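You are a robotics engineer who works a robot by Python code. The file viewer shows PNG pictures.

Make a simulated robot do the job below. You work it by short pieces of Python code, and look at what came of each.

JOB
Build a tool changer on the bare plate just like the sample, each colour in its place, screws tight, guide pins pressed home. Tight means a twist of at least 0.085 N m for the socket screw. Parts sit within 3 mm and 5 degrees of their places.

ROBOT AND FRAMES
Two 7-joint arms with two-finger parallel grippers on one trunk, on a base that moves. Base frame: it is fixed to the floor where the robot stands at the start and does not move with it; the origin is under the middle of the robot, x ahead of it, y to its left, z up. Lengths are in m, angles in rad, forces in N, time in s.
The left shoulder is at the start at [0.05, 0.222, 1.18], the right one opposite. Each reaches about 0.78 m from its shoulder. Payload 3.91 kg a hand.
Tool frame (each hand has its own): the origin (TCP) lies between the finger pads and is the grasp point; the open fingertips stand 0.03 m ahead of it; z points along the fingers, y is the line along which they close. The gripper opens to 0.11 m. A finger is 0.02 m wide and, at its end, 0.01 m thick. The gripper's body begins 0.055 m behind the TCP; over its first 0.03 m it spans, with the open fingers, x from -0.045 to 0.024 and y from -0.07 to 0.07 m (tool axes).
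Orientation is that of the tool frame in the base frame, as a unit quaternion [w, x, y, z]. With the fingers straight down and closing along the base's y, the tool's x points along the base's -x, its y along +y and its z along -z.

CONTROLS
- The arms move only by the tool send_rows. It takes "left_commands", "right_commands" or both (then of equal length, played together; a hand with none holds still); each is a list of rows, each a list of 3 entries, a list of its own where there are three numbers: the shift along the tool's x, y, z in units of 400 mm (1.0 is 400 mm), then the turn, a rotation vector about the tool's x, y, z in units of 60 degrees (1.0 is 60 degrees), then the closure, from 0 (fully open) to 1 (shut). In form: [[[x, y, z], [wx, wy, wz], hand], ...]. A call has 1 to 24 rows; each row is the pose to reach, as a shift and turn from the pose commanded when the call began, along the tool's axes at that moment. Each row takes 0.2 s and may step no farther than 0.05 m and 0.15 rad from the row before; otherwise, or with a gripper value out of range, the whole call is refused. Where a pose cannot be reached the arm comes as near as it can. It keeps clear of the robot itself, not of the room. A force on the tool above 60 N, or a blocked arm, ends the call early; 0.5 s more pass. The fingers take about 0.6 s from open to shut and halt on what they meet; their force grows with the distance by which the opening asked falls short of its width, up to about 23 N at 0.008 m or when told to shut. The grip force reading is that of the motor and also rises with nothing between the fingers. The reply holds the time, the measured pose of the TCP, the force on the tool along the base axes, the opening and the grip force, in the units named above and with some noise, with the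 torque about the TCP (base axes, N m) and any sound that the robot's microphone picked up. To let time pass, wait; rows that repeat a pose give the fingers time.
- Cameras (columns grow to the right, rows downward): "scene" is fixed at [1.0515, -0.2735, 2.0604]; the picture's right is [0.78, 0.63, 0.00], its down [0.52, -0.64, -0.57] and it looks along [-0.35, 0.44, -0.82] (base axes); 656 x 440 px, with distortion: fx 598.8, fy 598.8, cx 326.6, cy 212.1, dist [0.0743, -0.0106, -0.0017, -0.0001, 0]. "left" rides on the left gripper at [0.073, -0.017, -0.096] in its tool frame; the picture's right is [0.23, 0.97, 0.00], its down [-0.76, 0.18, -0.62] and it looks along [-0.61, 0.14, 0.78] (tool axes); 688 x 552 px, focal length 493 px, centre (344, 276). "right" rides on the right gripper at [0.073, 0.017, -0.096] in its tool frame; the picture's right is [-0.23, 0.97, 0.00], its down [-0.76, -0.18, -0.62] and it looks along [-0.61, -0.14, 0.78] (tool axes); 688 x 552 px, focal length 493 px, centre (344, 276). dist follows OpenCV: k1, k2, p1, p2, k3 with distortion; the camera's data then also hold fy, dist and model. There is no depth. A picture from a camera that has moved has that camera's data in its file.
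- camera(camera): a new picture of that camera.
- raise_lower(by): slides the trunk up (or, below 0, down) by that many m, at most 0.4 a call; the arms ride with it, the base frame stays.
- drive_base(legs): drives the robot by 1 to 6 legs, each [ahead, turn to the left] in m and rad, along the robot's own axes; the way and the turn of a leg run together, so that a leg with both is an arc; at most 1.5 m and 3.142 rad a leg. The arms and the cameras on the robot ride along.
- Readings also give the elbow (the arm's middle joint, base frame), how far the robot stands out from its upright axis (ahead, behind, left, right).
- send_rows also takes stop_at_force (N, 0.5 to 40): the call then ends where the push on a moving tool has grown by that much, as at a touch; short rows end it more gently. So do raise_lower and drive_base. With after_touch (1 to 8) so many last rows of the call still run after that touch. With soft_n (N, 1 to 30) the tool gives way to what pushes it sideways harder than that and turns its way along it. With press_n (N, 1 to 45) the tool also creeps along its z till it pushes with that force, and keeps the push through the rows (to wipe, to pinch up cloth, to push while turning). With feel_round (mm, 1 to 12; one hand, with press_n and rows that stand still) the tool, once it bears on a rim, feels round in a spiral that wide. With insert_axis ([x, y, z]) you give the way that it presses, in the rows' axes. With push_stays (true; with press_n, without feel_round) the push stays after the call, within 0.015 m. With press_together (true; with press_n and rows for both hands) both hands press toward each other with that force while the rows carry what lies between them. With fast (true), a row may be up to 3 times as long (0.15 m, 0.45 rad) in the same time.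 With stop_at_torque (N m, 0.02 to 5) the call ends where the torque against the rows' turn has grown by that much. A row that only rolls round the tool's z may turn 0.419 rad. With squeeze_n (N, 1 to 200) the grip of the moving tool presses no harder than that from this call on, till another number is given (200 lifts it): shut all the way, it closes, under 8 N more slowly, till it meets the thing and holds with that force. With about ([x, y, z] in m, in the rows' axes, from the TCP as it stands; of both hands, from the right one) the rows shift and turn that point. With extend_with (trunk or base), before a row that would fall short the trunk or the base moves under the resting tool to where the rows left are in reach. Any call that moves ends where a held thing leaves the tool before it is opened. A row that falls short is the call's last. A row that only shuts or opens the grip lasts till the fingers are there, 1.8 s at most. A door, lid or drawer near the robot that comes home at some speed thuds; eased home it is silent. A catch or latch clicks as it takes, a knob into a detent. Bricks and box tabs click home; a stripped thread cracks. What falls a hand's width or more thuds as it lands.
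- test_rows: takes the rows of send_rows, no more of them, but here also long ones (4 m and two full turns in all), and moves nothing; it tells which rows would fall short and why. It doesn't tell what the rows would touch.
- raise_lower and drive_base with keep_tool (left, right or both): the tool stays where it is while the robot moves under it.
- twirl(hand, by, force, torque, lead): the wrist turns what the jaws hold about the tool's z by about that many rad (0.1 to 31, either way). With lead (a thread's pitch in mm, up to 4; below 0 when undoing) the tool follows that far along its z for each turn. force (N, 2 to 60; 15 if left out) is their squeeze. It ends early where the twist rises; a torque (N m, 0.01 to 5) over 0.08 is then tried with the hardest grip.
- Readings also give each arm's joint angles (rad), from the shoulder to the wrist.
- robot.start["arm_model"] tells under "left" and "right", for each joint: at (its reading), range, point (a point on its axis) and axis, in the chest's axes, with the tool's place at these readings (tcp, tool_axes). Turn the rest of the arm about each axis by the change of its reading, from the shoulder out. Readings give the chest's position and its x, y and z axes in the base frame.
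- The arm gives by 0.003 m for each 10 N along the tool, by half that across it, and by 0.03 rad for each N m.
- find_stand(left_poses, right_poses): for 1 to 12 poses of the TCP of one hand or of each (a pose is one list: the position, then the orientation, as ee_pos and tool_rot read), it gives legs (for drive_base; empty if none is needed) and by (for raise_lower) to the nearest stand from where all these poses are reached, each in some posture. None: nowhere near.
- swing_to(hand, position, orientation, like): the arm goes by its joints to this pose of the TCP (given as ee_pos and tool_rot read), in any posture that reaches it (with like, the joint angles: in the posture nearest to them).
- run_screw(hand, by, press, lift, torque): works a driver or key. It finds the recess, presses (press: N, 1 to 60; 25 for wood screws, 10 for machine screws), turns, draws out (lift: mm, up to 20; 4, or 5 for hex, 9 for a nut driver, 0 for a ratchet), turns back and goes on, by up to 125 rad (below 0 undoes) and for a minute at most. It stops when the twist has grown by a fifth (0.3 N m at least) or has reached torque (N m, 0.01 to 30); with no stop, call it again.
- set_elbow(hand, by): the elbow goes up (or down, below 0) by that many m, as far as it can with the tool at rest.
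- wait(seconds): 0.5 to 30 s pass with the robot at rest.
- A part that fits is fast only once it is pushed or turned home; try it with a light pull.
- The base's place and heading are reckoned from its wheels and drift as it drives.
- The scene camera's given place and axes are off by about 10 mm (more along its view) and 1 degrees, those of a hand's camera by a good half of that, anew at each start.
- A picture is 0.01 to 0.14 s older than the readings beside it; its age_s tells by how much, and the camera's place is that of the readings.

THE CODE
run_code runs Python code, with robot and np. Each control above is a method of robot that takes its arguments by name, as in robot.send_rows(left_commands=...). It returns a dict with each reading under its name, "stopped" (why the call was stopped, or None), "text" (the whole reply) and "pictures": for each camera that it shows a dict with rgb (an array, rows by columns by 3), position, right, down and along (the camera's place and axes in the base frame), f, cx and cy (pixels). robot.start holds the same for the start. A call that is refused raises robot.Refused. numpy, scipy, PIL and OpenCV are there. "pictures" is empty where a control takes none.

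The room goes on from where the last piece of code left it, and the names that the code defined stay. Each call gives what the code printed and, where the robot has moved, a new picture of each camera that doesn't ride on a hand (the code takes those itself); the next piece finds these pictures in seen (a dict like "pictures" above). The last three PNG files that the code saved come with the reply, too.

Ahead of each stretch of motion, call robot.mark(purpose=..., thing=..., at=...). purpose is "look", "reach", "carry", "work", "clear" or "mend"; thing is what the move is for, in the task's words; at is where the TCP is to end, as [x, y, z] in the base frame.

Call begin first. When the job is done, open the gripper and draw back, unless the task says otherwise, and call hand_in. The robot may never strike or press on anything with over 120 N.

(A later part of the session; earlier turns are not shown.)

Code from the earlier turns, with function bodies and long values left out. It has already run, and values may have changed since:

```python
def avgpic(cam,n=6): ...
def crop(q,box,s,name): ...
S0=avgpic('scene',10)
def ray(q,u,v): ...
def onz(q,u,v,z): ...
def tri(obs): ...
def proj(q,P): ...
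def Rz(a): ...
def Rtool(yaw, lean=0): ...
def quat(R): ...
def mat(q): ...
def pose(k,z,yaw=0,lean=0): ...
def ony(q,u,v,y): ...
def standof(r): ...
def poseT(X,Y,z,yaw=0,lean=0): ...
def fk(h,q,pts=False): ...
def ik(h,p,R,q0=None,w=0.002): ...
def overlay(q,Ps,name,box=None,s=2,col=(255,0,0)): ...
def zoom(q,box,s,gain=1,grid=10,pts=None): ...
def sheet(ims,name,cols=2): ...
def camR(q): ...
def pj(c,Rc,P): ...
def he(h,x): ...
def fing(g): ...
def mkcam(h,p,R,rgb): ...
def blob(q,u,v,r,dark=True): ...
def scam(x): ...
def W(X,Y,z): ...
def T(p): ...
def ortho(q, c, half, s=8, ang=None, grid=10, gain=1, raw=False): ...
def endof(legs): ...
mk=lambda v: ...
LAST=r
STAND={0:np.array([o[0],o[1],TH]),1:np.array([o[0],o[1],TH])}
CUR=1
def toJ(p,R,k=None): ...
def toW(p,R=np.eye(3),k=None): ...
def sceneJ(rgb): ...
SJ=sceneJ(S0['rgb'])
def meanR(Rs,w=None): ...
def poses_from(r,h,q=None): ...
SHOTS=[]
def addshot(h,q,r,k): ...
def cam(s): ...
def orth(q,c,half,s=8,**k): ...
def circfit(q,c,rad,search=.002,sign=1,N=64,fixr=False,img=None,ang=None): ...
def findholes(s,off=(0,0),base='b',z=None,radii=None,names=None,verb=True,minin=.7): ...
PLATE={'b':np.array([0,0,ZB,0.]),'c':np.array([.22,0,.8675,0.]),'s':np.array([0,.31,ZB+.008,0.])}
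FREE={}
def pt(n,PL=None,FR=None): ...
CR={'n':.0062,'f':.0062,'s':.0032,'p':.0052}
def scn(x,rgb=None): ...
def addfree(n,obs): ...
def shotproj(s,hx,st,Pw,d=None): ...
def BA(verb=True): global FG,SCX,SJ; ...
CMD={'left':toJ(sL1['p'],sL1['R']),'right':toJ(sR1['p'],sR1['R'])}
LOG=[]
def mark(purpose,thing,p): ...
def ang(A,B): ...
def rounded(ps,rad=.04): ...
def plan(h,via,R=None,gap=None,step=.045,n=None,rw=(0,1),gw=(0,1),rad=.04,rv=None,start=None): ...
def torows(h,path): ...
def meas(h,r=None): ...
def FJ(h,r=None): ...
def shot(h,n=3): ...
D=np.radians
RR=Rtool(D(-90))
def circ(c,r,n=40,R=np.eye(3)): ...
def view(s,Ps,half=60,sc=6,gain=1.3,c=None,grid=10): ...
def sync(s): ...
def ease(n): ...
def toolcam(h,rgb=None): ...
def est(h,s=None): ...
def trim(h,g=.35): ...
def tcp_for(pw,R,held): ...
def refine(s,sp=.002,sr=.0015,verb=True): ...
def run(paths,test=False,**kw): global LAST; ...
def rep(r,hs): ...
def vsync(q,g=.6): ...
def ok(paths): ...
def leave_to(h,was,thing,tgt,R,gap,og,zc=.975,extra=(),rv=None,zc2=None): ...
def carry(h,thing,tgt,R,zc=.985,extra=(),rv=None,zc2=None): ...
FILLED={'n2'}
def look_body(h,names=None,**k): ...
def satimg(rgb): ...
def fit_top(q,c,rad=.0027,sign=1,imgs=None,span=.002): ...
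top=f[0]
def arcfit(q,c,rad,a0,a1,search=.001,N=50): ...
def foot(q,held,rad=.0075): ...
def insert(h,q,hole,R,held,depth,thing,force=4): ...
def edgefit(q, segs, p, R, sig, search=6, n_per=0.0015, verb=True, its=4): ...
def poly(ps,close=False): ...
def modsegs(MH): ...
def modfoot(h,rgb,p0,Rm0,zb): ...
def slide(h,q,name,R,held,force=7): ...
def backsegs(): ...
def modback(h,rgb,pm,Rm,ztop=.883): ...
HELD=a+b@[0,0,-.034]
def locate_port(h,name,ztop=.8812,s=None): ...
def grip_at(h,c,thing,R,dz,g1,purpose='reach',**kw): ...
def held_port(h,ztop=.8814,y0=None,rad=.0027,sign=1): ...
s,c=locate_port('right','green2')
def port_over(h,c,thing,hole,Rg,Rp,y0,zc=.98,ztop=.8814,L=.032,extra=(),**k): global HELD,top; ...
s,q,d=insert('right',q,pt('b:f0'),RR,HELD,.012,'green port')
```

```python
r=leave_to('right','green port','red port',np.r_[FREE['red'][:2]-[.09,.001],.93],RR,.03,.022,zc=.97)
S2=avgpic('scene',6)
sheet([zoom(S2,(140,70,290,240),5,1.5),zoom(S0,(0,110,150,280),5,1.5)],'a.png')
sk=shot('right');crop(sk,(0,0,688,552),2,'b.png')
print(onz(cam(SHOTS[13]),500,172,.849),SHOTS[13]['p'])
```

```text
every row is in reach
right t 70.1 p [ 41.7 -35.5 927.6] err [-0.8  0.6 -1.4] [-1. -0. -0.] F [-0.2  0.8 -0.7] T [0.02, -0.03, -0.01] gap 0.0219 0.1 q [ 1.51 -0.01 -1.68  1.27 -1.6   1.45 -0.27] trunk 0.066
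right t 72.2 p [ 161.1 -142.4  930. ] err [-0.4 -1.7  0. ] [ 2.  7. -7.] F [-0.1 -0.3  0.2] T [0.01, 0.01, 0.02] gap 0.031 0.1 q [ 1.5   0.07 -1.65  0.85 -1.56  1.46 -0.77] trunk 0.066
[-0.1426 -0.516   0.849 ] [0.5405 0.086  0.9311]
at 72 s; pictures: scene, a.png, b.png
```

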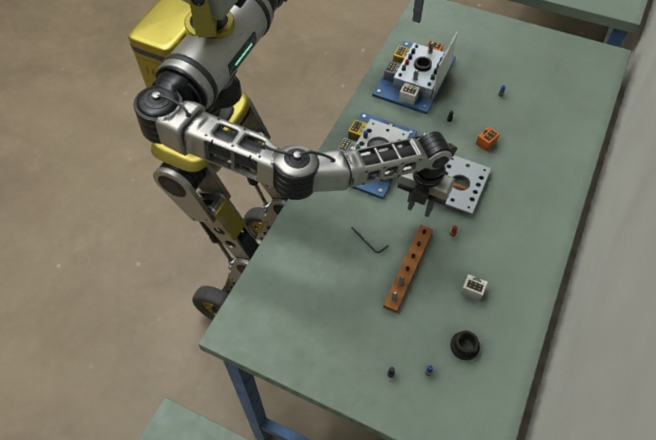

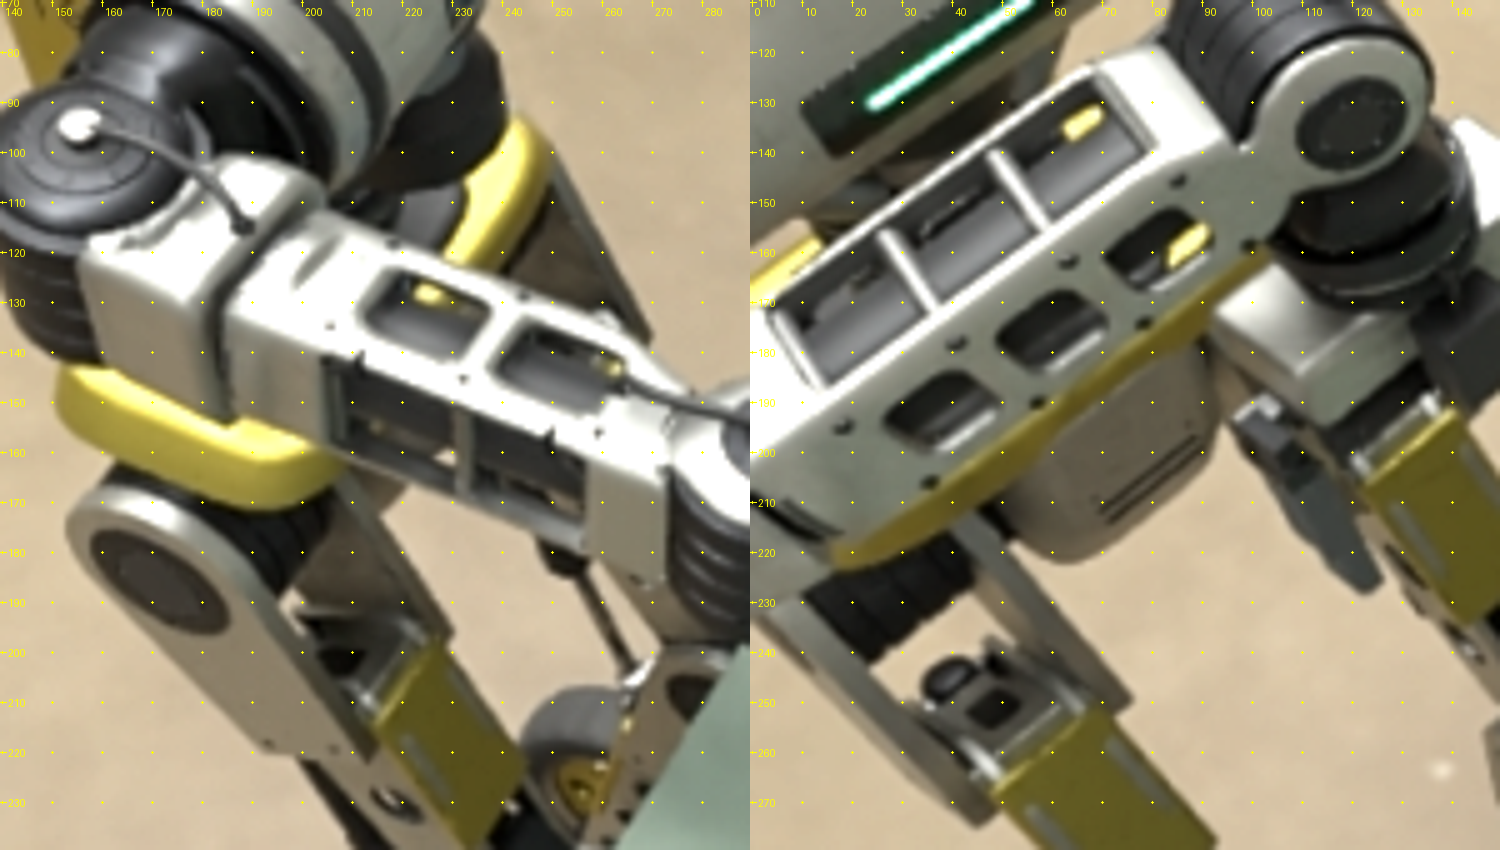

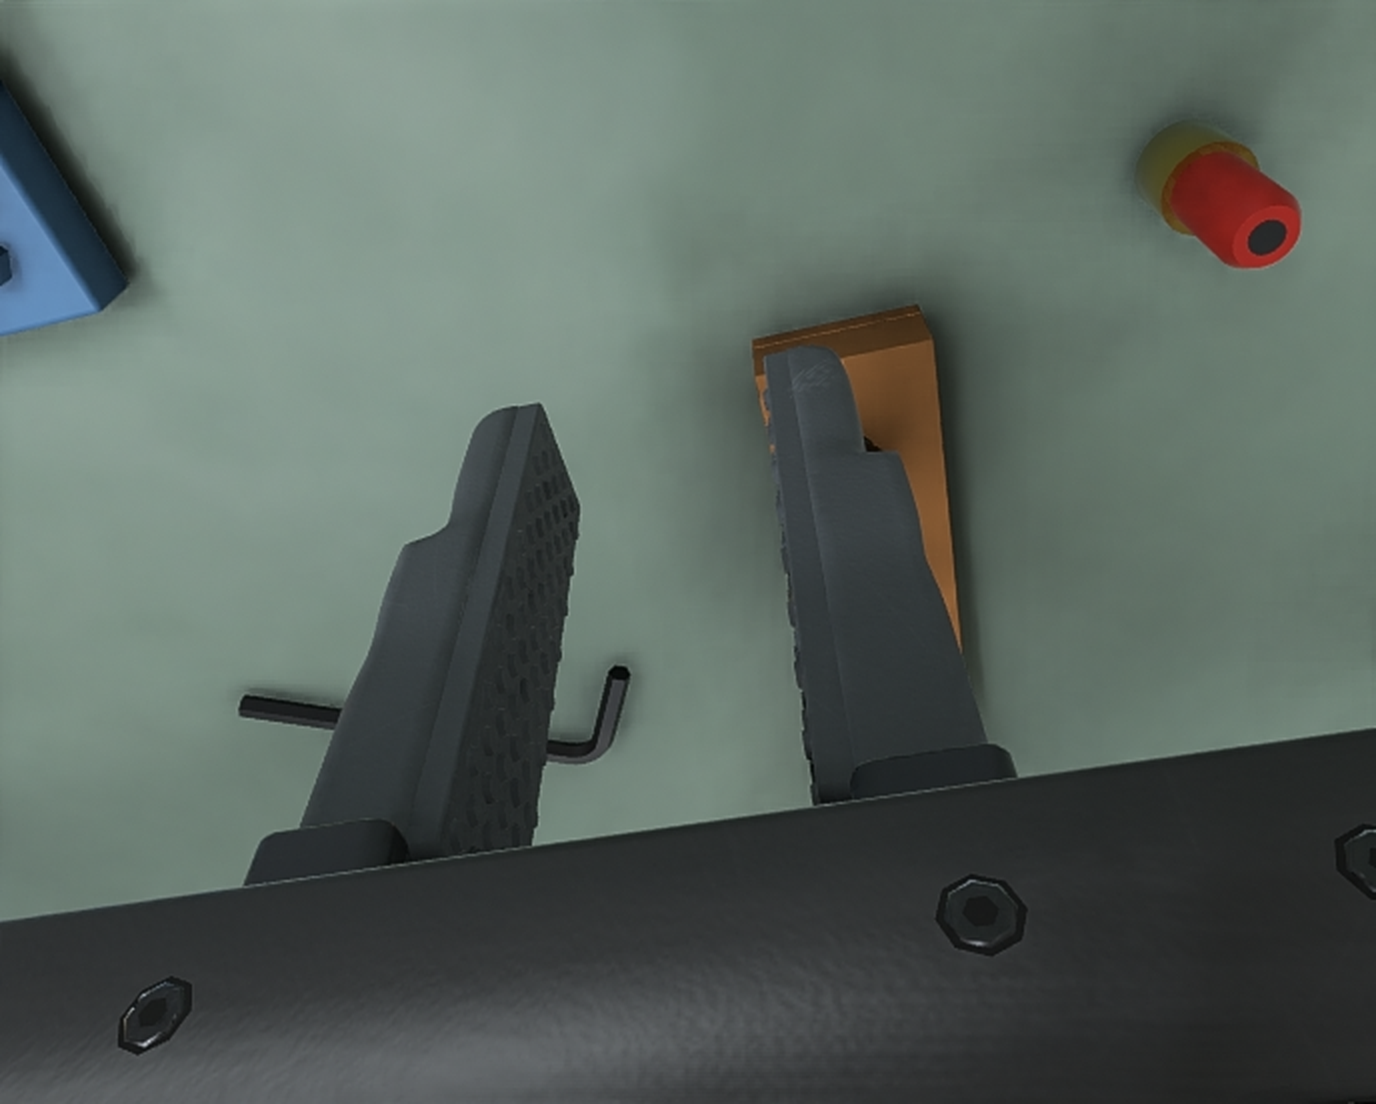

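```python
def inrobot(q,cp,cR,mirror=False):
    q=dict(q);m=np.array([1,-1 if mirror else 1,1])
    q['position']=cR.T@(q['position']-[cp[0],cp[1],0])*m
    for k in ('right','down','along'): q[k]=cR.T@q[k]*m
    return q
cs=np.mean([l[0]['chest position'] for l in LOG],0);c1=toJ(cs,np.array(LAST['chest axes']).T);c0=toJ([0,0,1.18],np.eye(3),0);print(c1[0])
A1,A1m,A0,A0m=inrobot(SJ,*c1),inrobot(SJ,*c1,True),inrobot(SJ,*c0),inrobot(SJ,*c0,True)
print('waist corner top',tri([(A1,194,161),(A1m,244,96)]))
print('waist corner bottom',tri([(A1,196,171),(A0,24,223)]))
print('thigh plate corner',tri([(A1,212,222),(A0,45,275)]),tri([(A1,230,197),(A0,76,250)]))
print('yellow thigh',tri([(A1,214,214),(A0,49,266),(A0m,140,192)]),tri([(A1,233,239),(A0,71,294)]))
print('knee',tri([(A1,240,266),(A0,92,328)]))
for z in (.8,.85,.9): print(z,onz(A1,250,112,z),onz(A1,221,166,z),onz(A0,80,213,z))
```

```text
[-0.4027 -0.1124  1.1769]
waist corner top (array([ 0.0046, -0.1243,  0.8843]), [np.float64(0.0024617399192088684), np.float64(0.0024617399192088337)])
waist corner bottom (array([-0.0038, -0.1213,  0.8362]), [np.float64(0.0007821938877261641), np.float64(0.0007821938877263581)])
thigh plate corner (array([ 0.0414, -0.1661,  0.6869]), [np.float64(2.2645611479288066e-05), np.float64(2.2645611478992397e-05)]) (array([ 0.043 , -0.0718,  0.6853]), [np.float64(0.0010103862754671504), np.float64(0.001010386275467093)])
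yellow thigh (array([ 0.0434, -0.1494,  0.7064]), [np.float64(0.0018507402263801807), np.float64(0.003759572634776496), np.float64(0.00270036271661174)]) (array([ 0.0882, -0.1543,  0.6134]), [np.float64(0.0014739491057210053), np.float64(0.0014739491057209014)])
knee (array([ 0.1029, -0.1655,  0.4588]), [np.float64(0.011842115280338687), np.float64(0.011842115280338695)])
0.8 [0.0039 0.1441 0.8   ] [ 0.0263 -0.0578  0.8   ] [ 0.0478 -0.0141  0.8   ]
0.85 [0.0311 0.1056 0.85  ] [ 0.0526 -0.0883  0.85  ] [ 0.0873 -0.0244  0.85  ]
0.9 [0.0583 0.0672 0.9   ] [ 0.0788 -0.1187  0.9   ] [ 0.1269 -0.0347  0.9   ]
at 72 s; pictures: none, as the robot has not moved
```

```python
f=fit_top(cam(sk),onz(cam(sk),633,118,.881));sk['obs']['red']=proj(cam(sk),f[0])[0];print(f)
def drive(d,purpose,thing,h='right',**kw):
    global LAST,CUR
    hd=toJ([0,0,0],np.array(LAST['chest axes']).T)[1][:,0]
    mark(purpose,thing,CMD[h][0]+hd*d);r=robot.drive_base(legs=[[float(d),0.0]],**kw);LAST=r
    k=max(STAND)+1;STAND[k]=STAND[CUR].copy();CUR=k
    for hh in CMD: CMD[hh]=(CMD[hh][0]+hd*d,CMD[hh][1])
    rep(r,['left','right'])
    for hh in CMD: CMD[hh]=est(hh)
    print('chest',toJ(r['chest position'],np.eye(3))[0]);return r
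r=drive(.09,'reach','red port')
s,c=locate_port('right','red')
```

```text
(array([ 0.2513, -0.1399,  0.881 ]), np.float64(0.002329931144088794), np.float64(1.0))
left t 73.6 p [  67.   315.4 1114.7] err [ 0.2 -0.8 -0.5] [ 0. -0.  3.] F [ 0.5 -1.  -0.3] T [-0.02, 0.04, -0.03] gap 0.11 0.1 q [-0.32  1.98  0.44  1.72  1.97 -1.6   0.31] trunk 0.066
right t 73.6 p [ 250.  -140.4  929.8] err [-1.5 -0.7 -0.2] [ 2.  4. -7.] F [-0.  -0.1  0.4] T [0.05, -0.01, 0.0] gap 0.031 0.1 q [ 1.5   0.07 -1.65  0.85 -1.56  1.46 -0.77] trunk 0.066
chest [-0.3134 -0.1124  1.1739]
red (array([ 0.251 , -0.14  ,  0.8812]), np.float64(0.0023081136096066907), np.float64(1.0)) off [  0.1   0.2 -47.8]
at 74 s; pictures: scene, a.png
```

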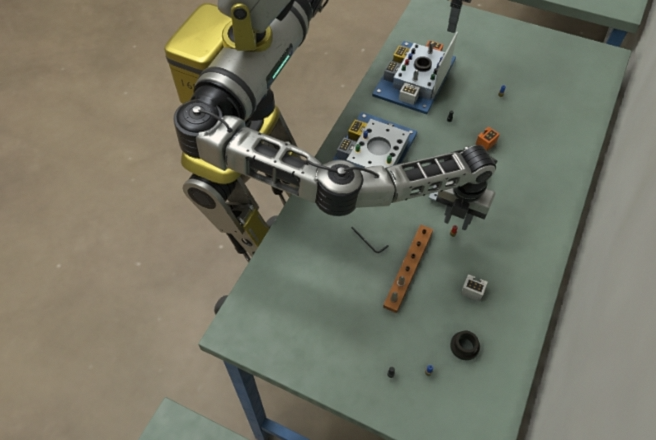

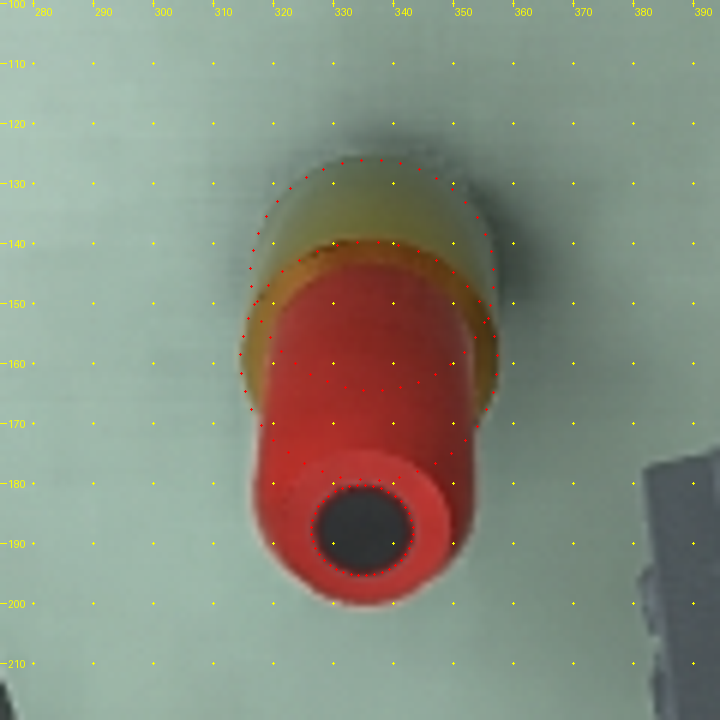

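```python
s,q=port_over('right',c,'red port','n1',RR,RR,-.0002,zc=.983)
```

```text
right t 75.1 p [ 251.  -139.8  898.3] err [0.  0.3 0.6] [-2.  3.  1.] F [-1.   0.5 -0.1] T [0.0, 0.02, 0.0] gap 0.0106 22.8 q [ 1.44  0.05 -1.67  0.81 -1.59  1.41 -0.8 ] trunk 0.066
held top [-0.71 -0.42 16.15] (np.float64(0.0024368329279325623), np.float64(1.0)) uv [331.2022 248.377 ] [ 0.07 -0.2  15.02]
every row is in reach
right t 78.0 p [-41.2 -11.3 946.6] err [ 0.4 -0.  -0.2] [-1.  4.  1.] F [-0.1 -0.2  0.1] T [-0.03, -0.01, 0.0] gap 0.0106 23.0 q [ 1.55 -0.08 -1.68  1.81 -1.61  1.47  0.33] trunk 0.066
refine 5 [ 0.32  0.44 -0.02 -0.76  0.14 -0.91] px 0.04 vs cmd [ 0.71  1.02 -0.78] [-1.5  3.4  1.1]
foot shift [0.07 0.76 0.  ] 0.94
[ 0.0001 -0.0003  0.0481] [0.6182 1.7117 4.2216]
at 78 s; pictures: scene, b.png, a.png
```

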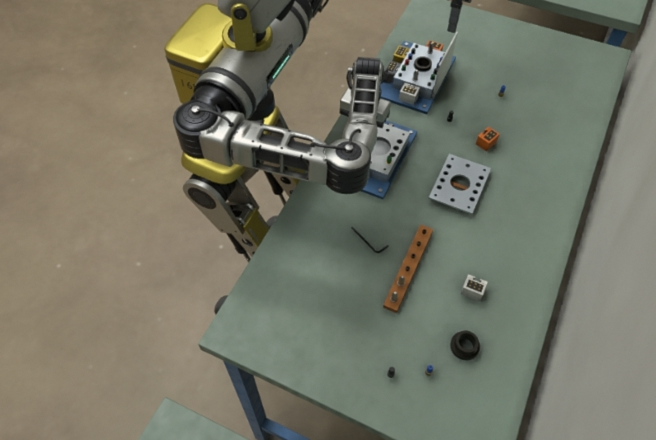

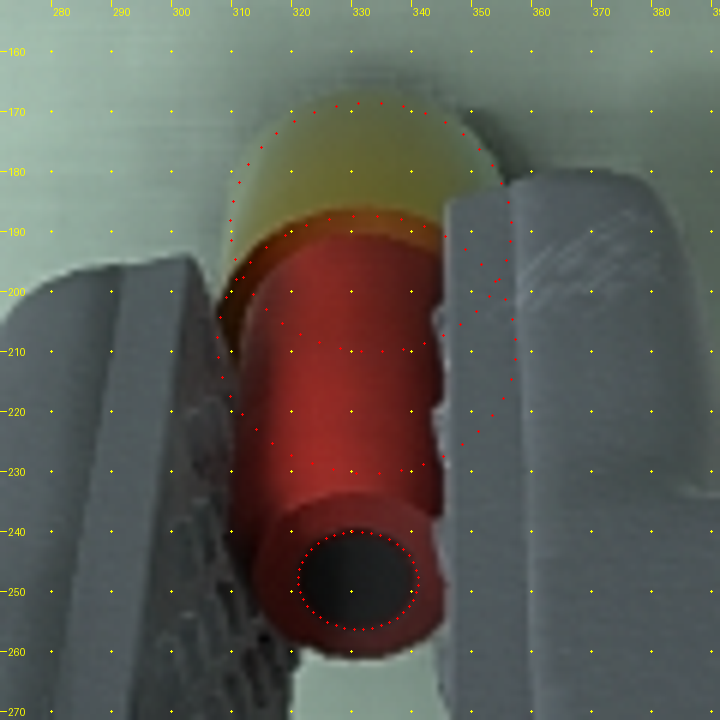

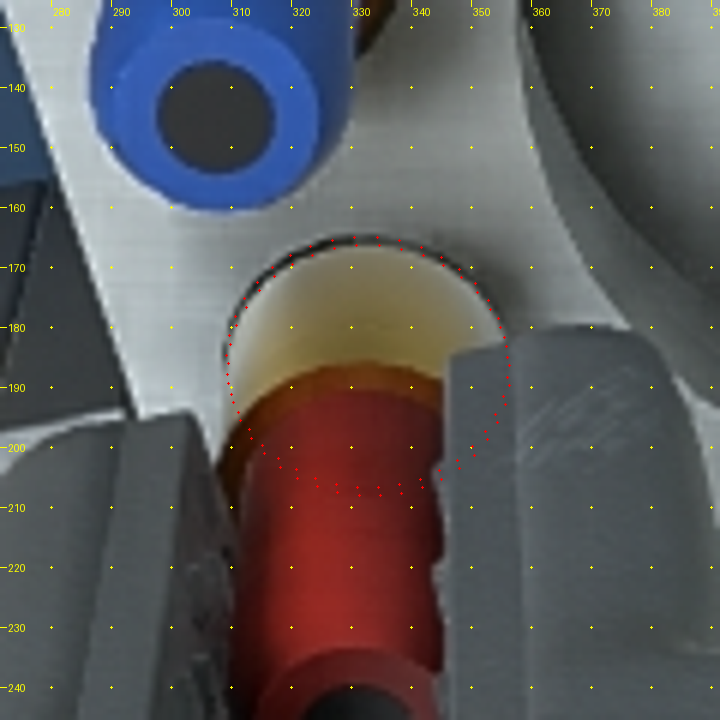

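```python
def atz(h,p,z):
    o=toolcam(h)['position'];return o+(p-o)*(z-o[2])/(p[2]-o[2])
HELD=atz('right',HELD,.0476)
s,q,d=insert('right',q,pt('b:n1'),RR,HELD,.012,'red port')
BA();ZB=PLATE['b'][2];vsync(refine(s,verb=False))
FREE['black1']=onz(SJ,391.5,369.3,.881);FREE['blue2']=onz(SJ,429.8,366.8,.881);print(FREE['black1'],FREE['blue2'])
sheet([view(SJ,[circ(FREE[k],.005),circ(FREE[k]-[0,0,.032],.0075)],15,12) for k in ['black1','blue2','black2','blue3']],'b.png',4)
```

```text
right t 79.9 p [-42.  -12.6 929.1] err [-0.2 -0.2  1.3] [ 1. -4.  3.] F [-0.8 -0.   0.1] T [0.02, -0.03, 0.03] gap 0.0106 23.4 q [ 1.52 -0.07 -1.72  1.82 -1.66  1.44  0.34] trunk 0.066
refine 5 [-0.43  0.53  0.21  0.64 -0.18 -1.62] px 0.03 vs cmd [ 0.19 -0.25  0.99] [ 2.2 -4.9  1.8]
foot at [  0.42  -0.15 -12.51]
rms 0.44 max 2.4
L [ 0.16  4.41  2.97 -6.1  -1.74 -5.11] [0.2  0.16 0.53 1.02 1.34 1.5 ]
R [ 1.14  3.67  3.82  1.86 -2.59  0.08] [0.15 0.18 0.53 0.81 0.73 1.14]
FG [ 0.0096  0.0299  0.0229  0.025  -0.0628] zb 0.8936 0.0005 {0: array([0.5437, 0.5646, 0.2324]), 1: array([0.5492, 0.5585, 0.2226]), 2: array([0.5492, 0.558 , 0.2238])} {'c': array([ 0.2199, -0.    ,  0.8656, -0.0008])}
[ 0.2448 -0.5173  0.881 ] [ 0.3125 -0.4793  0.881 ]
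at 80 s; pictures: scene, a.png, b.png
```

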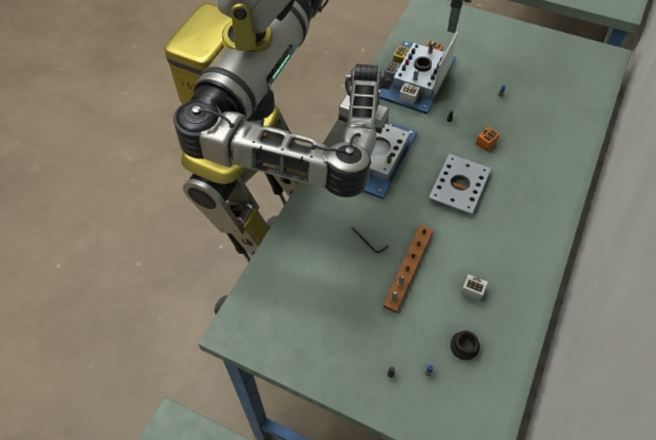

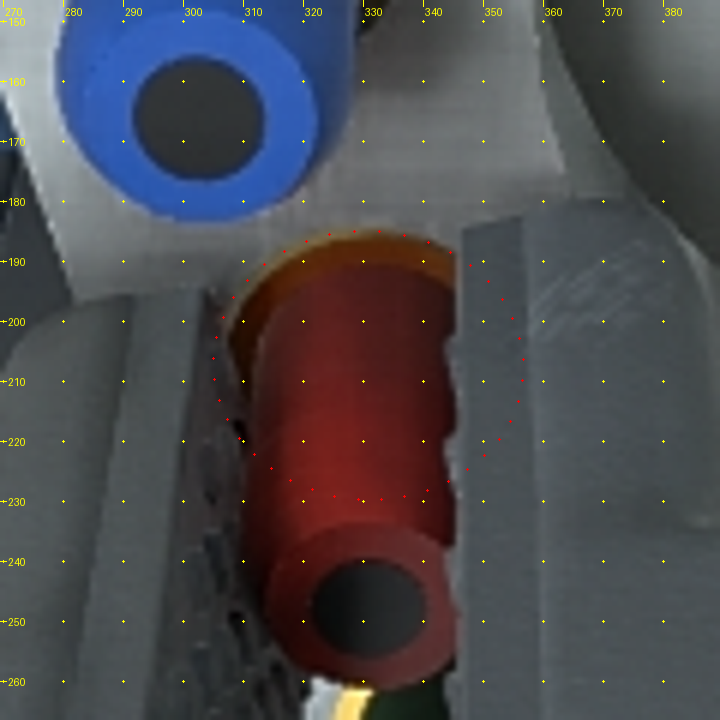

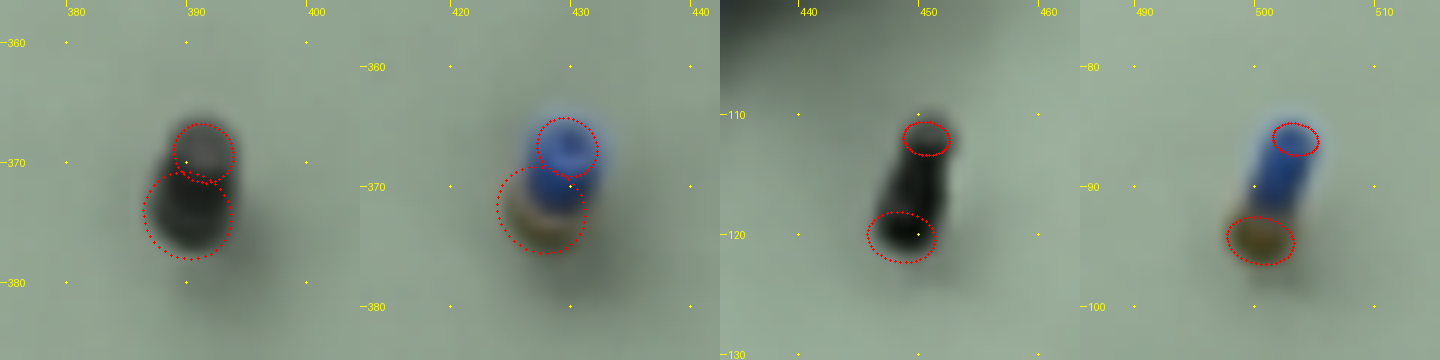

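```python
r=leave_to('right','red port','black port',np.r_[FREE['black1'][:2],.925],RR,.03,.022,zc=.97)
def arcsegs(r,z,a0,a1,n=14):
    a=np.radians(np.linspace(a0,a1,n+1));return poly([(r*np.cos(t),r*np.sin(t),z) for t in a])
def portfit(q,c,held=False,search=10):
    d=q['position']-c;a=np.degrees(np.arctan2(d[1],d[0]))
    segs=arcsegs(7.5,-32,a-70,a+70)+arcsegs(4.5,0,a+130,a+230)
    if not held:
        for t in (D(a+86),D(a-86)): segs+=poly([(6*np.cos(t),6*np.sin(t),z) for z in np.linspace(-5,-10,8)])+poly([(7.5*np.cos(t),7.5*np.sin(t),z) for z in np.linspace(-21,-31,8)])
    p,R,M=edgefit(q,segs,np.array(c),np.eye(3),[.005,.005,1e-5,1e-5,1e-5,1e-5],search=search,its=6);return p,M
def locate_black(h,name,ztop=.8816):
    s=shot(h);trim(h);q=mkcam(h,*CMD[h],s['rgb']);c,M=portfit(q,np.r_[FREE[name][:2],ztop]);print(c,(c-q['p'])*1e3)
    view(q,[M,circ(c,.0045)],60,7,gain=1.8).save('a.png');return s,c
s,c=locate_black('right','black1')
```

```text
every row is in reach
right t 80.5 p [-42.  -12.1 928.9] err [-0.4  0.5  0.2] [-1. -0.  0.] F [ 0.5  0.1 -0.7] T [-0.01, 0.0, 0.01] gap 0.0213 0.0 q [ 1.52 -0.07 -1.72  1.82 -1.66  1.44  0.34] trunk 0.066
right t 84.6 p [ 243.1 -519.   925. ] err [-1.7 -1.7 -0. ] [ 0.  0. -1.] F [ 0.3  0.3 -0.8] T [0.02, -0.03, 0.0] gap 0.0309 0.1 q [ 1.5   0.82 -1.68  0.94 -1.52  1.42 -1.44] trunk 0.066
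edgefit [ 0.56  1.96  0.    0.    0.   -0.  ] inl 0.82
[ 0.2454 -0.5154  0.8816] [  0.9484   2.4718 -43.3895]
at 85 s; pictures: scene, a.png
```

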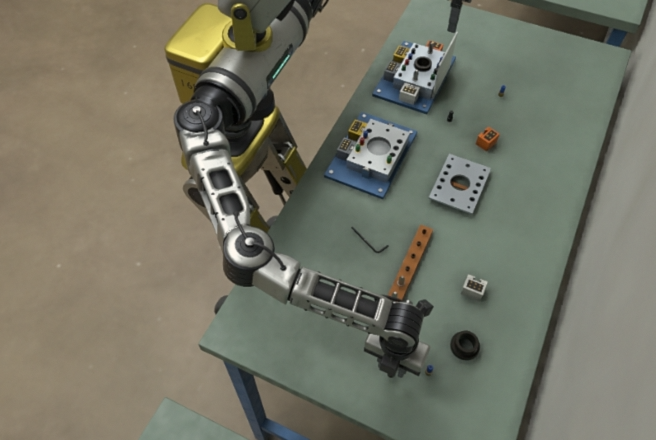

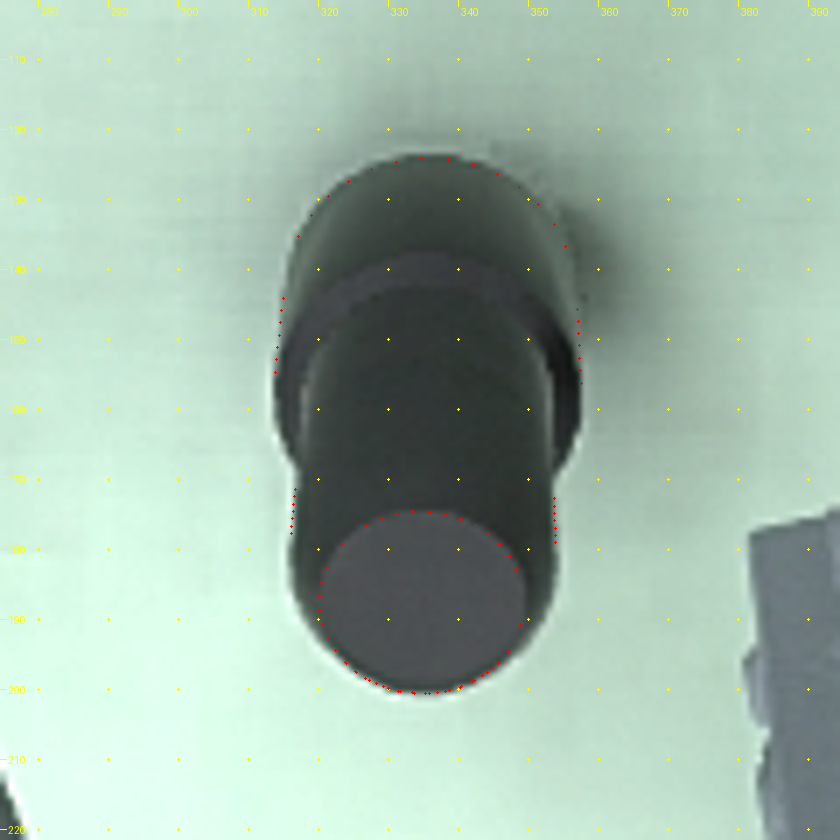

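```python
def black_over(h,c,hole,Rg,Rp,zc=.983,ztop=.882,extra=()):
    global HELD
    r=grip_at(h,c,'black port',Rg,.0163,.02);assert abs(LAST[h+'_finger_gap']-.011)<.001
    s=shot(h);p,R=CMD[h];q=mkcam(h,p,R,s['rgb']);c,M=portfit(q,np.r_[p[:2],ztop],True,6);view(q,[M,circ(c,.0045)],60,6,gain=1.8).save('b.png')
    HELD=R.T@(c-[0,0,.032]-p);print(HELD)
    r=carry(h,'black port',tcp_for(pt('b:'+hole)+[0,0,.005],Rp,HELD),Rp,zc=zc,extra=extra)
    FILLED.add(hole);s,q=look_body(h);HELD=foot(q,HELD);print(HELD,(q['p']+q['R']@HELD-pt('b:'+hole))*1e3)
    view(q,[circ(pt('b:'+hole),.0077),circ(q['p']+q['R']@HELD,.0075)],60,6).save('a.png');return s,q
s,q=black_over('right',c,'n3',RR,RR)
```

```text
right t 86.1 p [ 243.  -515.4  897.7] err [-2.4 -0.1 -0.2] [ 0.  3. -1.] F [0.  0.6 0.4] T [-0.02, -0.02, 0.02] gap 0.011 22.9 q [ 1.45  0.8  -1.68  0.92 -1.52  1.37 -1.44] trunk 0.066
edgefit [-0.29 -0.17  0.    0.    0.   -0.  ] inl 0.82
[-0.0002 -0.0003  0.048 ]
every row is in reach
right t 90.2 p [-41.7  37.7 946.6] err [0.  1.5 0. ] [ 0. -0. -1.] F [ 0.1 -0.5 -1.2] T [0.0, 0.03, 0.01] gap 0.011 23.4 q [ 1.57 -0.23 -1.69  1.63 -1.58  1.46  0.3 ] trunk 0.066
refine 8 [ 0.37 -0.05  0.12 -0.97 -0.27  0.56] px 0.03 vs cmd [-0.17  1.14  0.52] [-1.1 -1.4 -0.5]
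foot shift [0.1  0.36 0.  ] 0.86
[ 0.0002 -0.0002  0.048 ] [-0.0007  1.4474  5.5172]
at 90 s; pictures: scene, b.png, a.png
```

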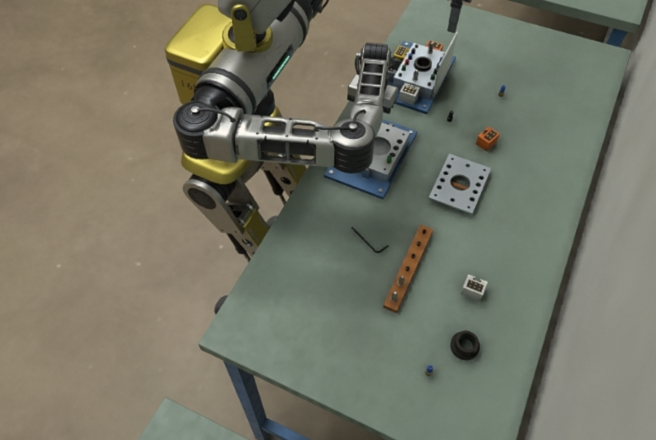

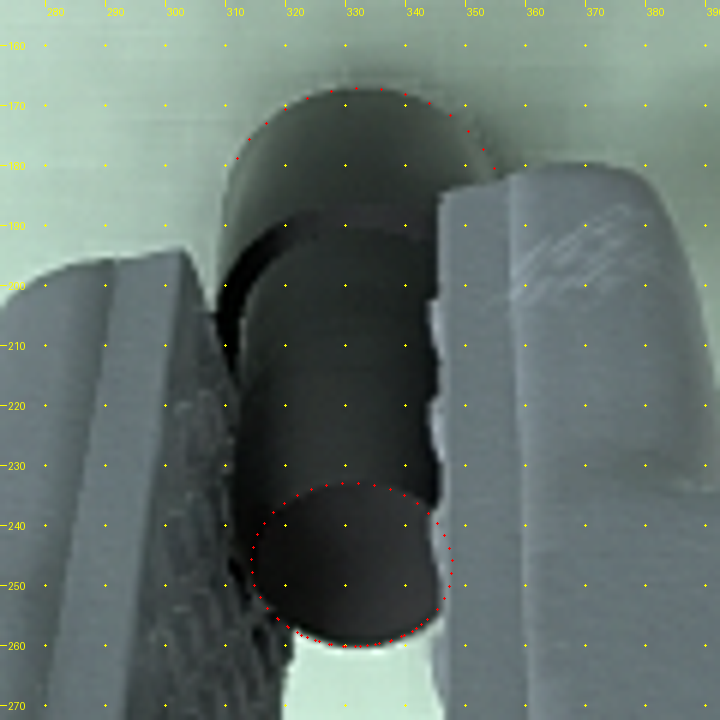

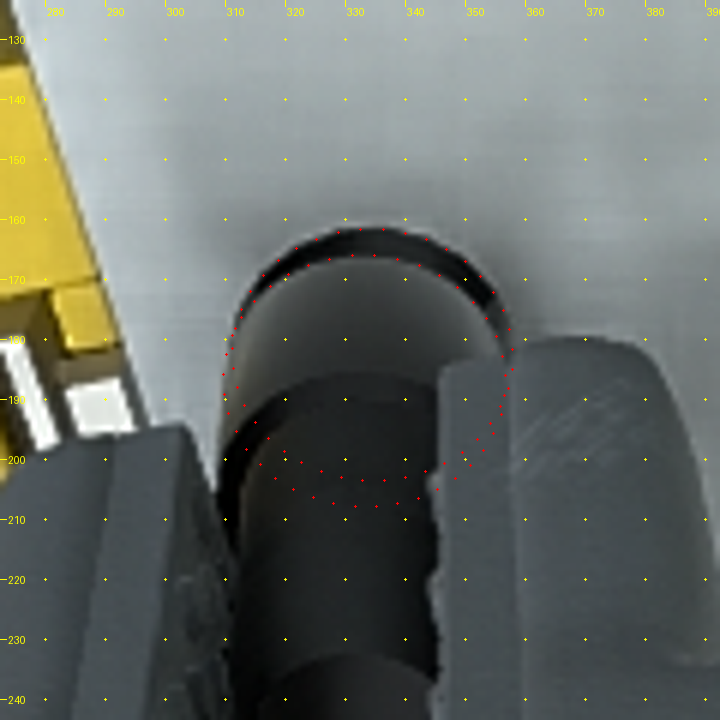

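```python
HELD=atz('right',HELD,.0477)
s,q,d=insert('right',q,pt('b:n3'),RR,HELD,.0122,'black port')
def chestJ():
    L=[l[0] for l in LOG if l[2]==CUR] or [LAST]
    return toJ(np.r_[np.mean([l['chest position'] for l in L],0)[:2],LAST['chest position'][2]],meanR([np.array(l['chest axes']).T for l in L]))
def ikJ(h,p,R,q0=None,dx=0):
    cp,cR=chestJ();return ik(h,cR.T@(np.array(p)-cp-[dx,0,0]),cR.T@R,q0 if q0 is not None else LAST[h+'_joint angles'])
QL=[1.55,.6,1.7,1.5,1.57,-1.45,0.5]
for n,p,y in [('black2',[.125,.199,.898],90),('black2',[.125,.199,.898],135),('black2',[.125,.199,.898],180),('f1',[.042,-.012,.93],90),('f3',[.042,.036,.93],90),('blue3',[.2236,.346,.898],90),('orange',[.24,.163,.893],162),('orange rail',[0,.093,.904],270),('orange rail',[0,.093,.904],90),('cover',[.22,.085,.89],90),('cover',[.22,.085,.89],-90),('cover',[0,.085,.925],90)]:
    print(n,y,ikJ('left',p,Rtool(D(y)),QL))
```

```text
right t 91.5 p [-42.3  36.1 942.3] err [-0.4  0.4 14.7] [ 3.  2. -1.] F [-0.5  2.4 -0.9] T [0.09, 0.04, -0.01] gap 0.011 23.2 q [ 1.56 -0.22 -1.7   1.64 -1.59  1.44  0.3 ] trunk 0.068
  stopped: stopped in row 4 (right hand): the force on the tool changed by as much as was asked; the commanded pose now lies on the row's line, as far along as the tool got []
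refine 8 [ 0.68  0.2  -0.25  0.41 -0.61 -0.11] px 0.04 vs cmd [ 0.34  0.28 -0.42] [ 4.   1.3 -0.8]
foot at [0.32 0.13 0.78]
black2 90 (array([ 2.0535, -0.3189,  2.5356,  1.9851,  1.7239,  0.691 ,  2.972 ]), np.float64(0.02466782164059782), np.float64(0.26518359534918234))
black2 135 (array([ 2.0244, -0.2643,  2.5356,  2.1651,  2.297 ,  0.7649,  2.972 ]), np.float64(0.05948184241661176), np.float64(0.5350130397888769))
black2 180 (array([ 1.9927, -0.3714,  2.4548,  1.7341, -1.9499, -0.8433,  2.094 ]), np.float64(0.00011168332093951765), np.float64(0.0010216241080968091))
f1 90 (array([ 1.1908, -0.3714,  2.5356,  0.0649,  2.8323, -1.9003,  1.9607]), np.float64(0.17840142114007365), np.float64(1.0637242399270668))
f3 90 (array([ 1.1933, -0.3714,  2.5356,  0.0649,  2.8323, -1.91  ,  1.955 ]), np.float64(0.16039007772641856), np.float64(1.069361155709552))
blue3 90 (array([ 1.8449, -0.1489,  2.5356,  1.5283,  2.8323, -0.0143,  1.9397]), np.float64(0.02795411703349172), np.float64(0.7107063140972236))
orange 162 (array([ 1.7069, -0.3714,  2.1907,  1.1254, -1.9617, -1.1282,  2.1907]), np.float64(0.00017059784191657287), np.float64(0.0010811245394852687))
orange rail 270 (array([ 2.1229, -0.3714,  2.5356,  2.2926, -1.5022, -0.9698,  2.972 ]), np.float64(0.059303322037562556), np.float64(0.2756661063604375))
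orange rail 90 (array([ 2.9371,  2.5356,  2.5356,  2.4833,  0.0207, -1.7436,  2.3672]), np.float64(0.09478647948705153), np.float64(0.3817329926832506))
cover 90 (array([ 1.2409, -0.3528,  2.5356,  0.0649,  2.8323, -1.4592,  2.1005]), np.float64(0.07075992919268037), np.float64(0.821807643601013))
cover -90 (array([ 1.8344, -0.3714,  2.5356,  1.1326,  0.8886,  1.0336,  1.1389]), np.float64(0.014464043343729754), np.float64(0.06830134395176793))
cover 90 (array([ 2.9371,  1.3409,  2.5356,  2.4833,  0.7954, -0.4388,  2.7863]), np.float64(0.1034664155931311), np.float64(0.4906449252856532))
at 92 s; pictures: scene, a.png
```

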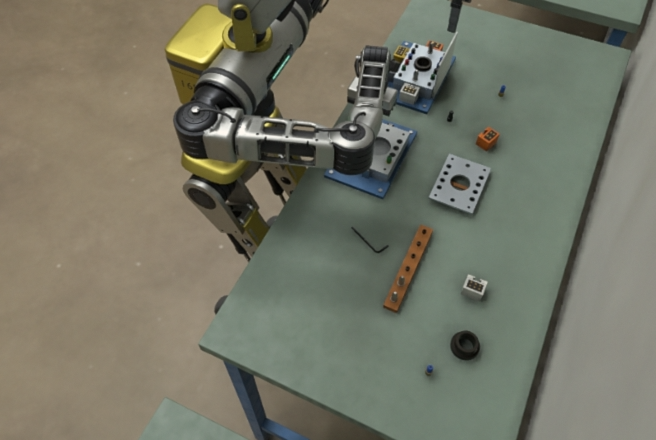

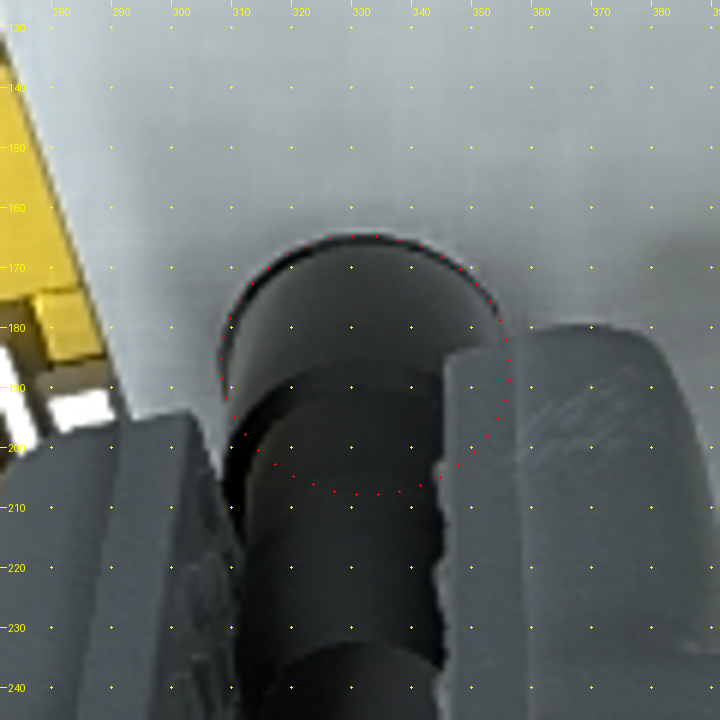

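```python
HELD=foot(q,atz('right',HELD,.0485));hole=pt('b:n3');print((q['p']+q['R']@HELD-hole)*1e3)
CMD['right']=(q['p']-FJ('right')*[1,1,0]*.00017,RR)
pa=[(tcp_for(hole+[0,0,z],RR,HELD),RR,0) for z in (.0003,-.001,-.005,-.009,-.012,-.0137)]
r=run({'right':pa},stop_at_force=6)
s,q=look_body('right');print((q['p']+q['R']@HELD-hole)*1e3);vsync(q);view(q,[circ(hole,.0077)],60,6).save('a.png')
```

```text
foot shift [-0.05  0.61  0.  ] 0.8
[ 0.1492  0.3225 -0.024 ]
right t 93.0 p [-43.1  36.7 930.9] err [-1.4  1.2  2.5] [2. 1. 2.] F [-0.3  2.5  4.9] T [0.06, 0.01, 0.04] gap 0.011 23.2 q [ 1.54 -0.23 -1.72  1.63 -1.61  1.43  0.3 ] trunk 0.068
refine 7 [ 0.43 -0.4  -1.04 -0.25 -0.51 -1.63] px 0.03 vs cmd [-0.2   0.23  1.59] [ 2.3 -0.2 -0.3]
[ -0.1908   0.3434 -12.1116]
at 93 s; pictures: scene, a.png
```

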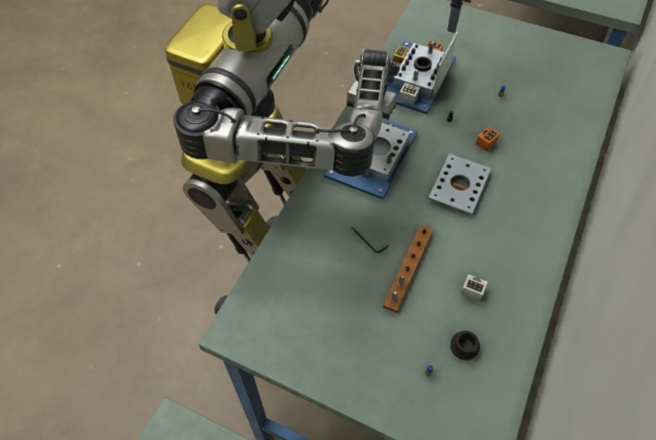

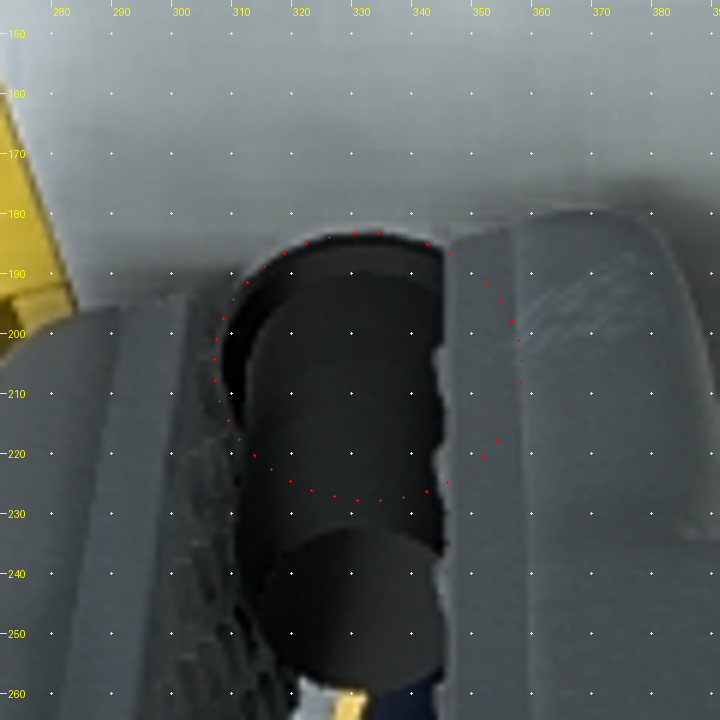

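```python
CMD['right']=(CMD['right'][0]-[0,.0004,.0014],CMD['right'][1])
r=leave_to('right','black port','blue port',np.r_[FREE['blue2'][:2]+[-.045,.001],.93],RR,.03,.022,zc=.972)
QL=[1.55,.6,-1.7,1.5,1.57,-1.45,0.]
for n,p,y in [('black2',[.125,.199,.898],-90),('black2',[.125,.199,1.09],-45),('f1',[.042,-.012,.93],-90),('f3',[.042,.036,.93],-90),('blue3',[.2236,.346,.898],-90),('orange',[.24,.163,.893],-22),('orange rail',[0,.093,.904],90),('cover',[.22,.085,.89],-90),('cover',[0,.085,.925],-90)]:
    print(n,y,ikJ('left',p,Rtool(D(y)),QL))
tgt=np.array([.125,.2,.925])
pa=plan('left',[np.r_[tgt[:2],1.06],tgt],RR,.03,rw=(0,.75));print(len(pa));run({'left':pa},test=True)
run({'left':pa+[(np.array([.12,.19,.98]),RR,.03),(np.array([.08,.1,.98]),RR,.03),(np.array([.042,-.012,.98]),RR,.03),(np.array([.042,-.012,.93]),RR,.03)]},test=True)
```

```text
every row is in reach
right t 94.0 p [-43.   36.5 930.9] err [-1.1  1.3  2.3] [ 0.  1. -1.] F [ 0.3  0.1 -0.5] T [0.01, 0.04, -0.01] gap 0.0217 0.0 q [ 1.54 -0.23 -1.72  1.63 -1.61  1.43  0.3 ] trunk 0.068
right t 98.0 p [ 266.4 -478.9  931.4] err [-1.1 -0.6  1.4] [-3.  0.  2.] F [ 0.1 -0.1  0.3] T [-0.03, -0.02, 0.0] gap 0.0307 0.0 q [ 1.52  0.7  -1.68  0.86 -1.51  1.44 -1.4 ] trunk 0.068
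black2 -90 (array([ 1.5085,  1.0461, -1.767 ,  1.7338,  1.4975, -1.3294, -0.883 ]), np.float64(1.322350977199015e-05), np.float64(0.00011999051201723538))
black2 -45 (array([ 1.8286,  1.0384, -1.5578,  1.7084,  1.7351, -1.7847, -0.1089]), np.float64(1.0684801924836689e-05), np.float64(1.6322104736374796e-05))
f1 -90 (array([ 1.5495,  0.6083, -1.7337,  2.0602,  1.4722, -1.4249, -0.1223]), np.float64(8.662576030830715e-06), np.float64(5.059050238460109e-05))
f3 -90 (array([ 1.5561,  0.7762, -1.7456,  2.1198,  1.4643, -1.4188, -0.2302]), np.float64(1.0958580207227008e-05), np.float64(6.317368892325742e-05))
blue3 -90 (array([ 1.4419,  0.8488, -1.6623,  0.8551,  1.6301, -1.3726, -1.5783]), np.float64(5.428788038005854e-05), np.float64(0.00031714220848621345))
orange -22 (array([ 1.4651,  0.6389, -1.7022,  1.1274,  1.5769, -1.3588,  0.0975]), np.float64(8.999797666554438e-06), np.float64(3.359850664209244e-05))
orange rail 90 (array([ 1.3232,  1.0368, -1.6148,  2.2919,  1.3053, -1.4625,  2.8308]), np.float64(5.230903050207259e-05), np.float64(0.00041504026035933775))
cover -90 (array([ 1.4693,  0.5529, -1.7194,  1.2688,  1.5471, -1.3524, -0.8577]), np.float64(1.9195477132023397e-05), np.float64(0.00013180161247444268))
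cover -90 (array([ 1.5463,  1.0044, -1.7793,  2.3095,  1.4052, -1.4112, -0.263 ]), np.float64(1.6869595221697028e-05), np.float64(9.425999007744865e-05))
18
every row is in reach
left hand would fall short: row 21, 22 (row 21: joint 1, 2 at its end (1 is at the shoulder); short by 0.013 m and 0.0 rad; another posture of the arm reaches the last pose; with extend_with the robot looks for a place from which the rows are in reach)
at 98 s; pictures: scene
```

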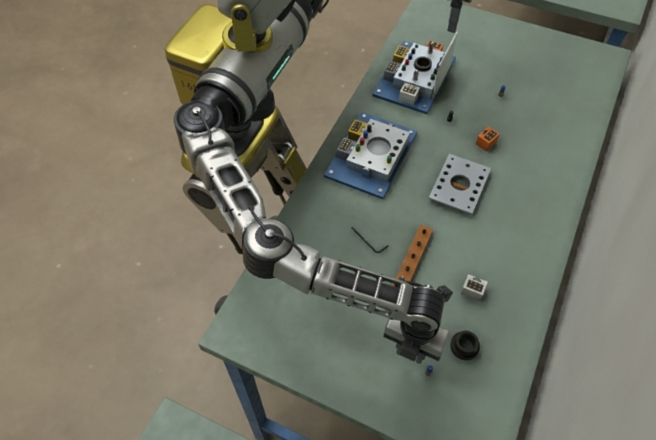

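```python
pt1=np.array([.125,.2,1.07]);q1=ikJ('left',pt1,RR,[1.6,1.0,-1.6,1.7,1.7,-1.6,-.9])[0];q0=np.array(LAST['left_joint angles']);print(q0,q1)
cp,cR=chestJ();zs=[]
for t in np.linspace(0,1,9):
    p,R,J=fk('left',q0+(q1-q0)*t,True);print(cp+cR@p,(cR@R)[:,2],cp+cR@J[3]);zs.append((cp+cR@p)[2])
if min(zs)>1.04:
    pw,Rw=toW(pt1,RR);mark('reach','black port',tgt)
    r=robot.swing_to(hand='left',position=pw.tolist(),orientation=quat(Rw),like=q1.tolist());LAST=r;CMD['left']=(pt1,RR);rep(r,['left']);CMD['left']=est('left');print(CMD['left'])
    s,q=look_body('left');crop(s,(0,0,688,552),2,'a.png')
```

```text
[-0.318  1.981  0.443  1.719  1.969 -1.606  0.311] [ 1.7632  1.0533 -1.5354  1.7298  1.6983 -1.7552 -0.8928]
[0.0677 0.3148 1.1146] [-0.0011  0.0009 -1.    ] [-0.2124  0.3813  1.287 ]
[0.0443 0.3493 1.1021] [ 0.0202 -0.0574 -0.9981] [-0.2445  0.3952  1.2612]
[0.0314 0.361  1.0785] [ 0.0323 -0.1379 -0.9899] [-0.2602  0.4044  1.2272]
[0.0328 0.3519 1.0528] [ 0.0321 -0.2189 -0.9752] [-0.258   0.4087  1.1924]
[0.0466 0.3265 1.0332] [ 0.017  -0.2778 -0.9605] [-0.2392  0.4082  1.1641]
[0.0675 0.2912 1.0251] [-0.0084 -0.2949 -0.9555] [-0.2081  0.4028  1.1485]
[0.0898 0.2536 1.0295] [-0.0308 -0.2562 -0.9661] [-0.171   0.393   1.1497]
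[0.1094 0.2211 1.045 ] [-0.0322 -0.1564 -0.9872] [-0.1351  0.3792  1.169 ]
[0.125 0.2   1.07 ] [ 0. -0. -1.] [-0.1075  0.3618  1.2047]
at 98 s; pictures: none, as the robot has not moved
```

```python
pt1=np.array([.13,.2,1.14]);q1=ikJ('left',pt1,RR,[1.7,1.0,-1.6,1.7,1.7,-1.6,-.9])[0];print(q1);zs=[]
for t in np.linspace(0,1,9):
    p,R,J=fk('left',q0+(q1-q0)*t,True);zs.append(min((cp+cR@(p+R@[0,y,.03]))[2] for y in (-.065,.065)))
print(zs)
if min(zs)>1.015:
    pw,Rw=toW(pt1,RR);mark('reach','black port',tgt)
    r=robot.swing_to(hand='left',position=pw.tolist(),orientation=quat(Rw),like=q1.tolist());LAST=r;CMD['left']=(pt1,RR);rep(r,['left']);CMD['left']=est('left');print(CMD['left'])
    s=shot('left');print(findholes(s,names=['f1','f2','f3','sfl','sfr','pl','pr','snl','snr']));print(findholes(s,base='c',radii=CR));crop(s,(0,0,688,552),2,'a.png')
```

```text
[ 1.9182  0.9817 -1.529   1.6072  1.7837 -1.8913 -0.9187]
[np.float64(1.0845504683271547), np.float64(1.0728569043839133), np.float64(1.0478219055521636), np.float64(1.0223797659540081), np.float64(1.0080807255632411), np.float64(1.0111684716129206), np.float64(1.031707492013979), np.float64(1.0659082897962955), np.float64(1.1099926363185832)]
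at 98 s; pictures: none, as the robot has not moved
```

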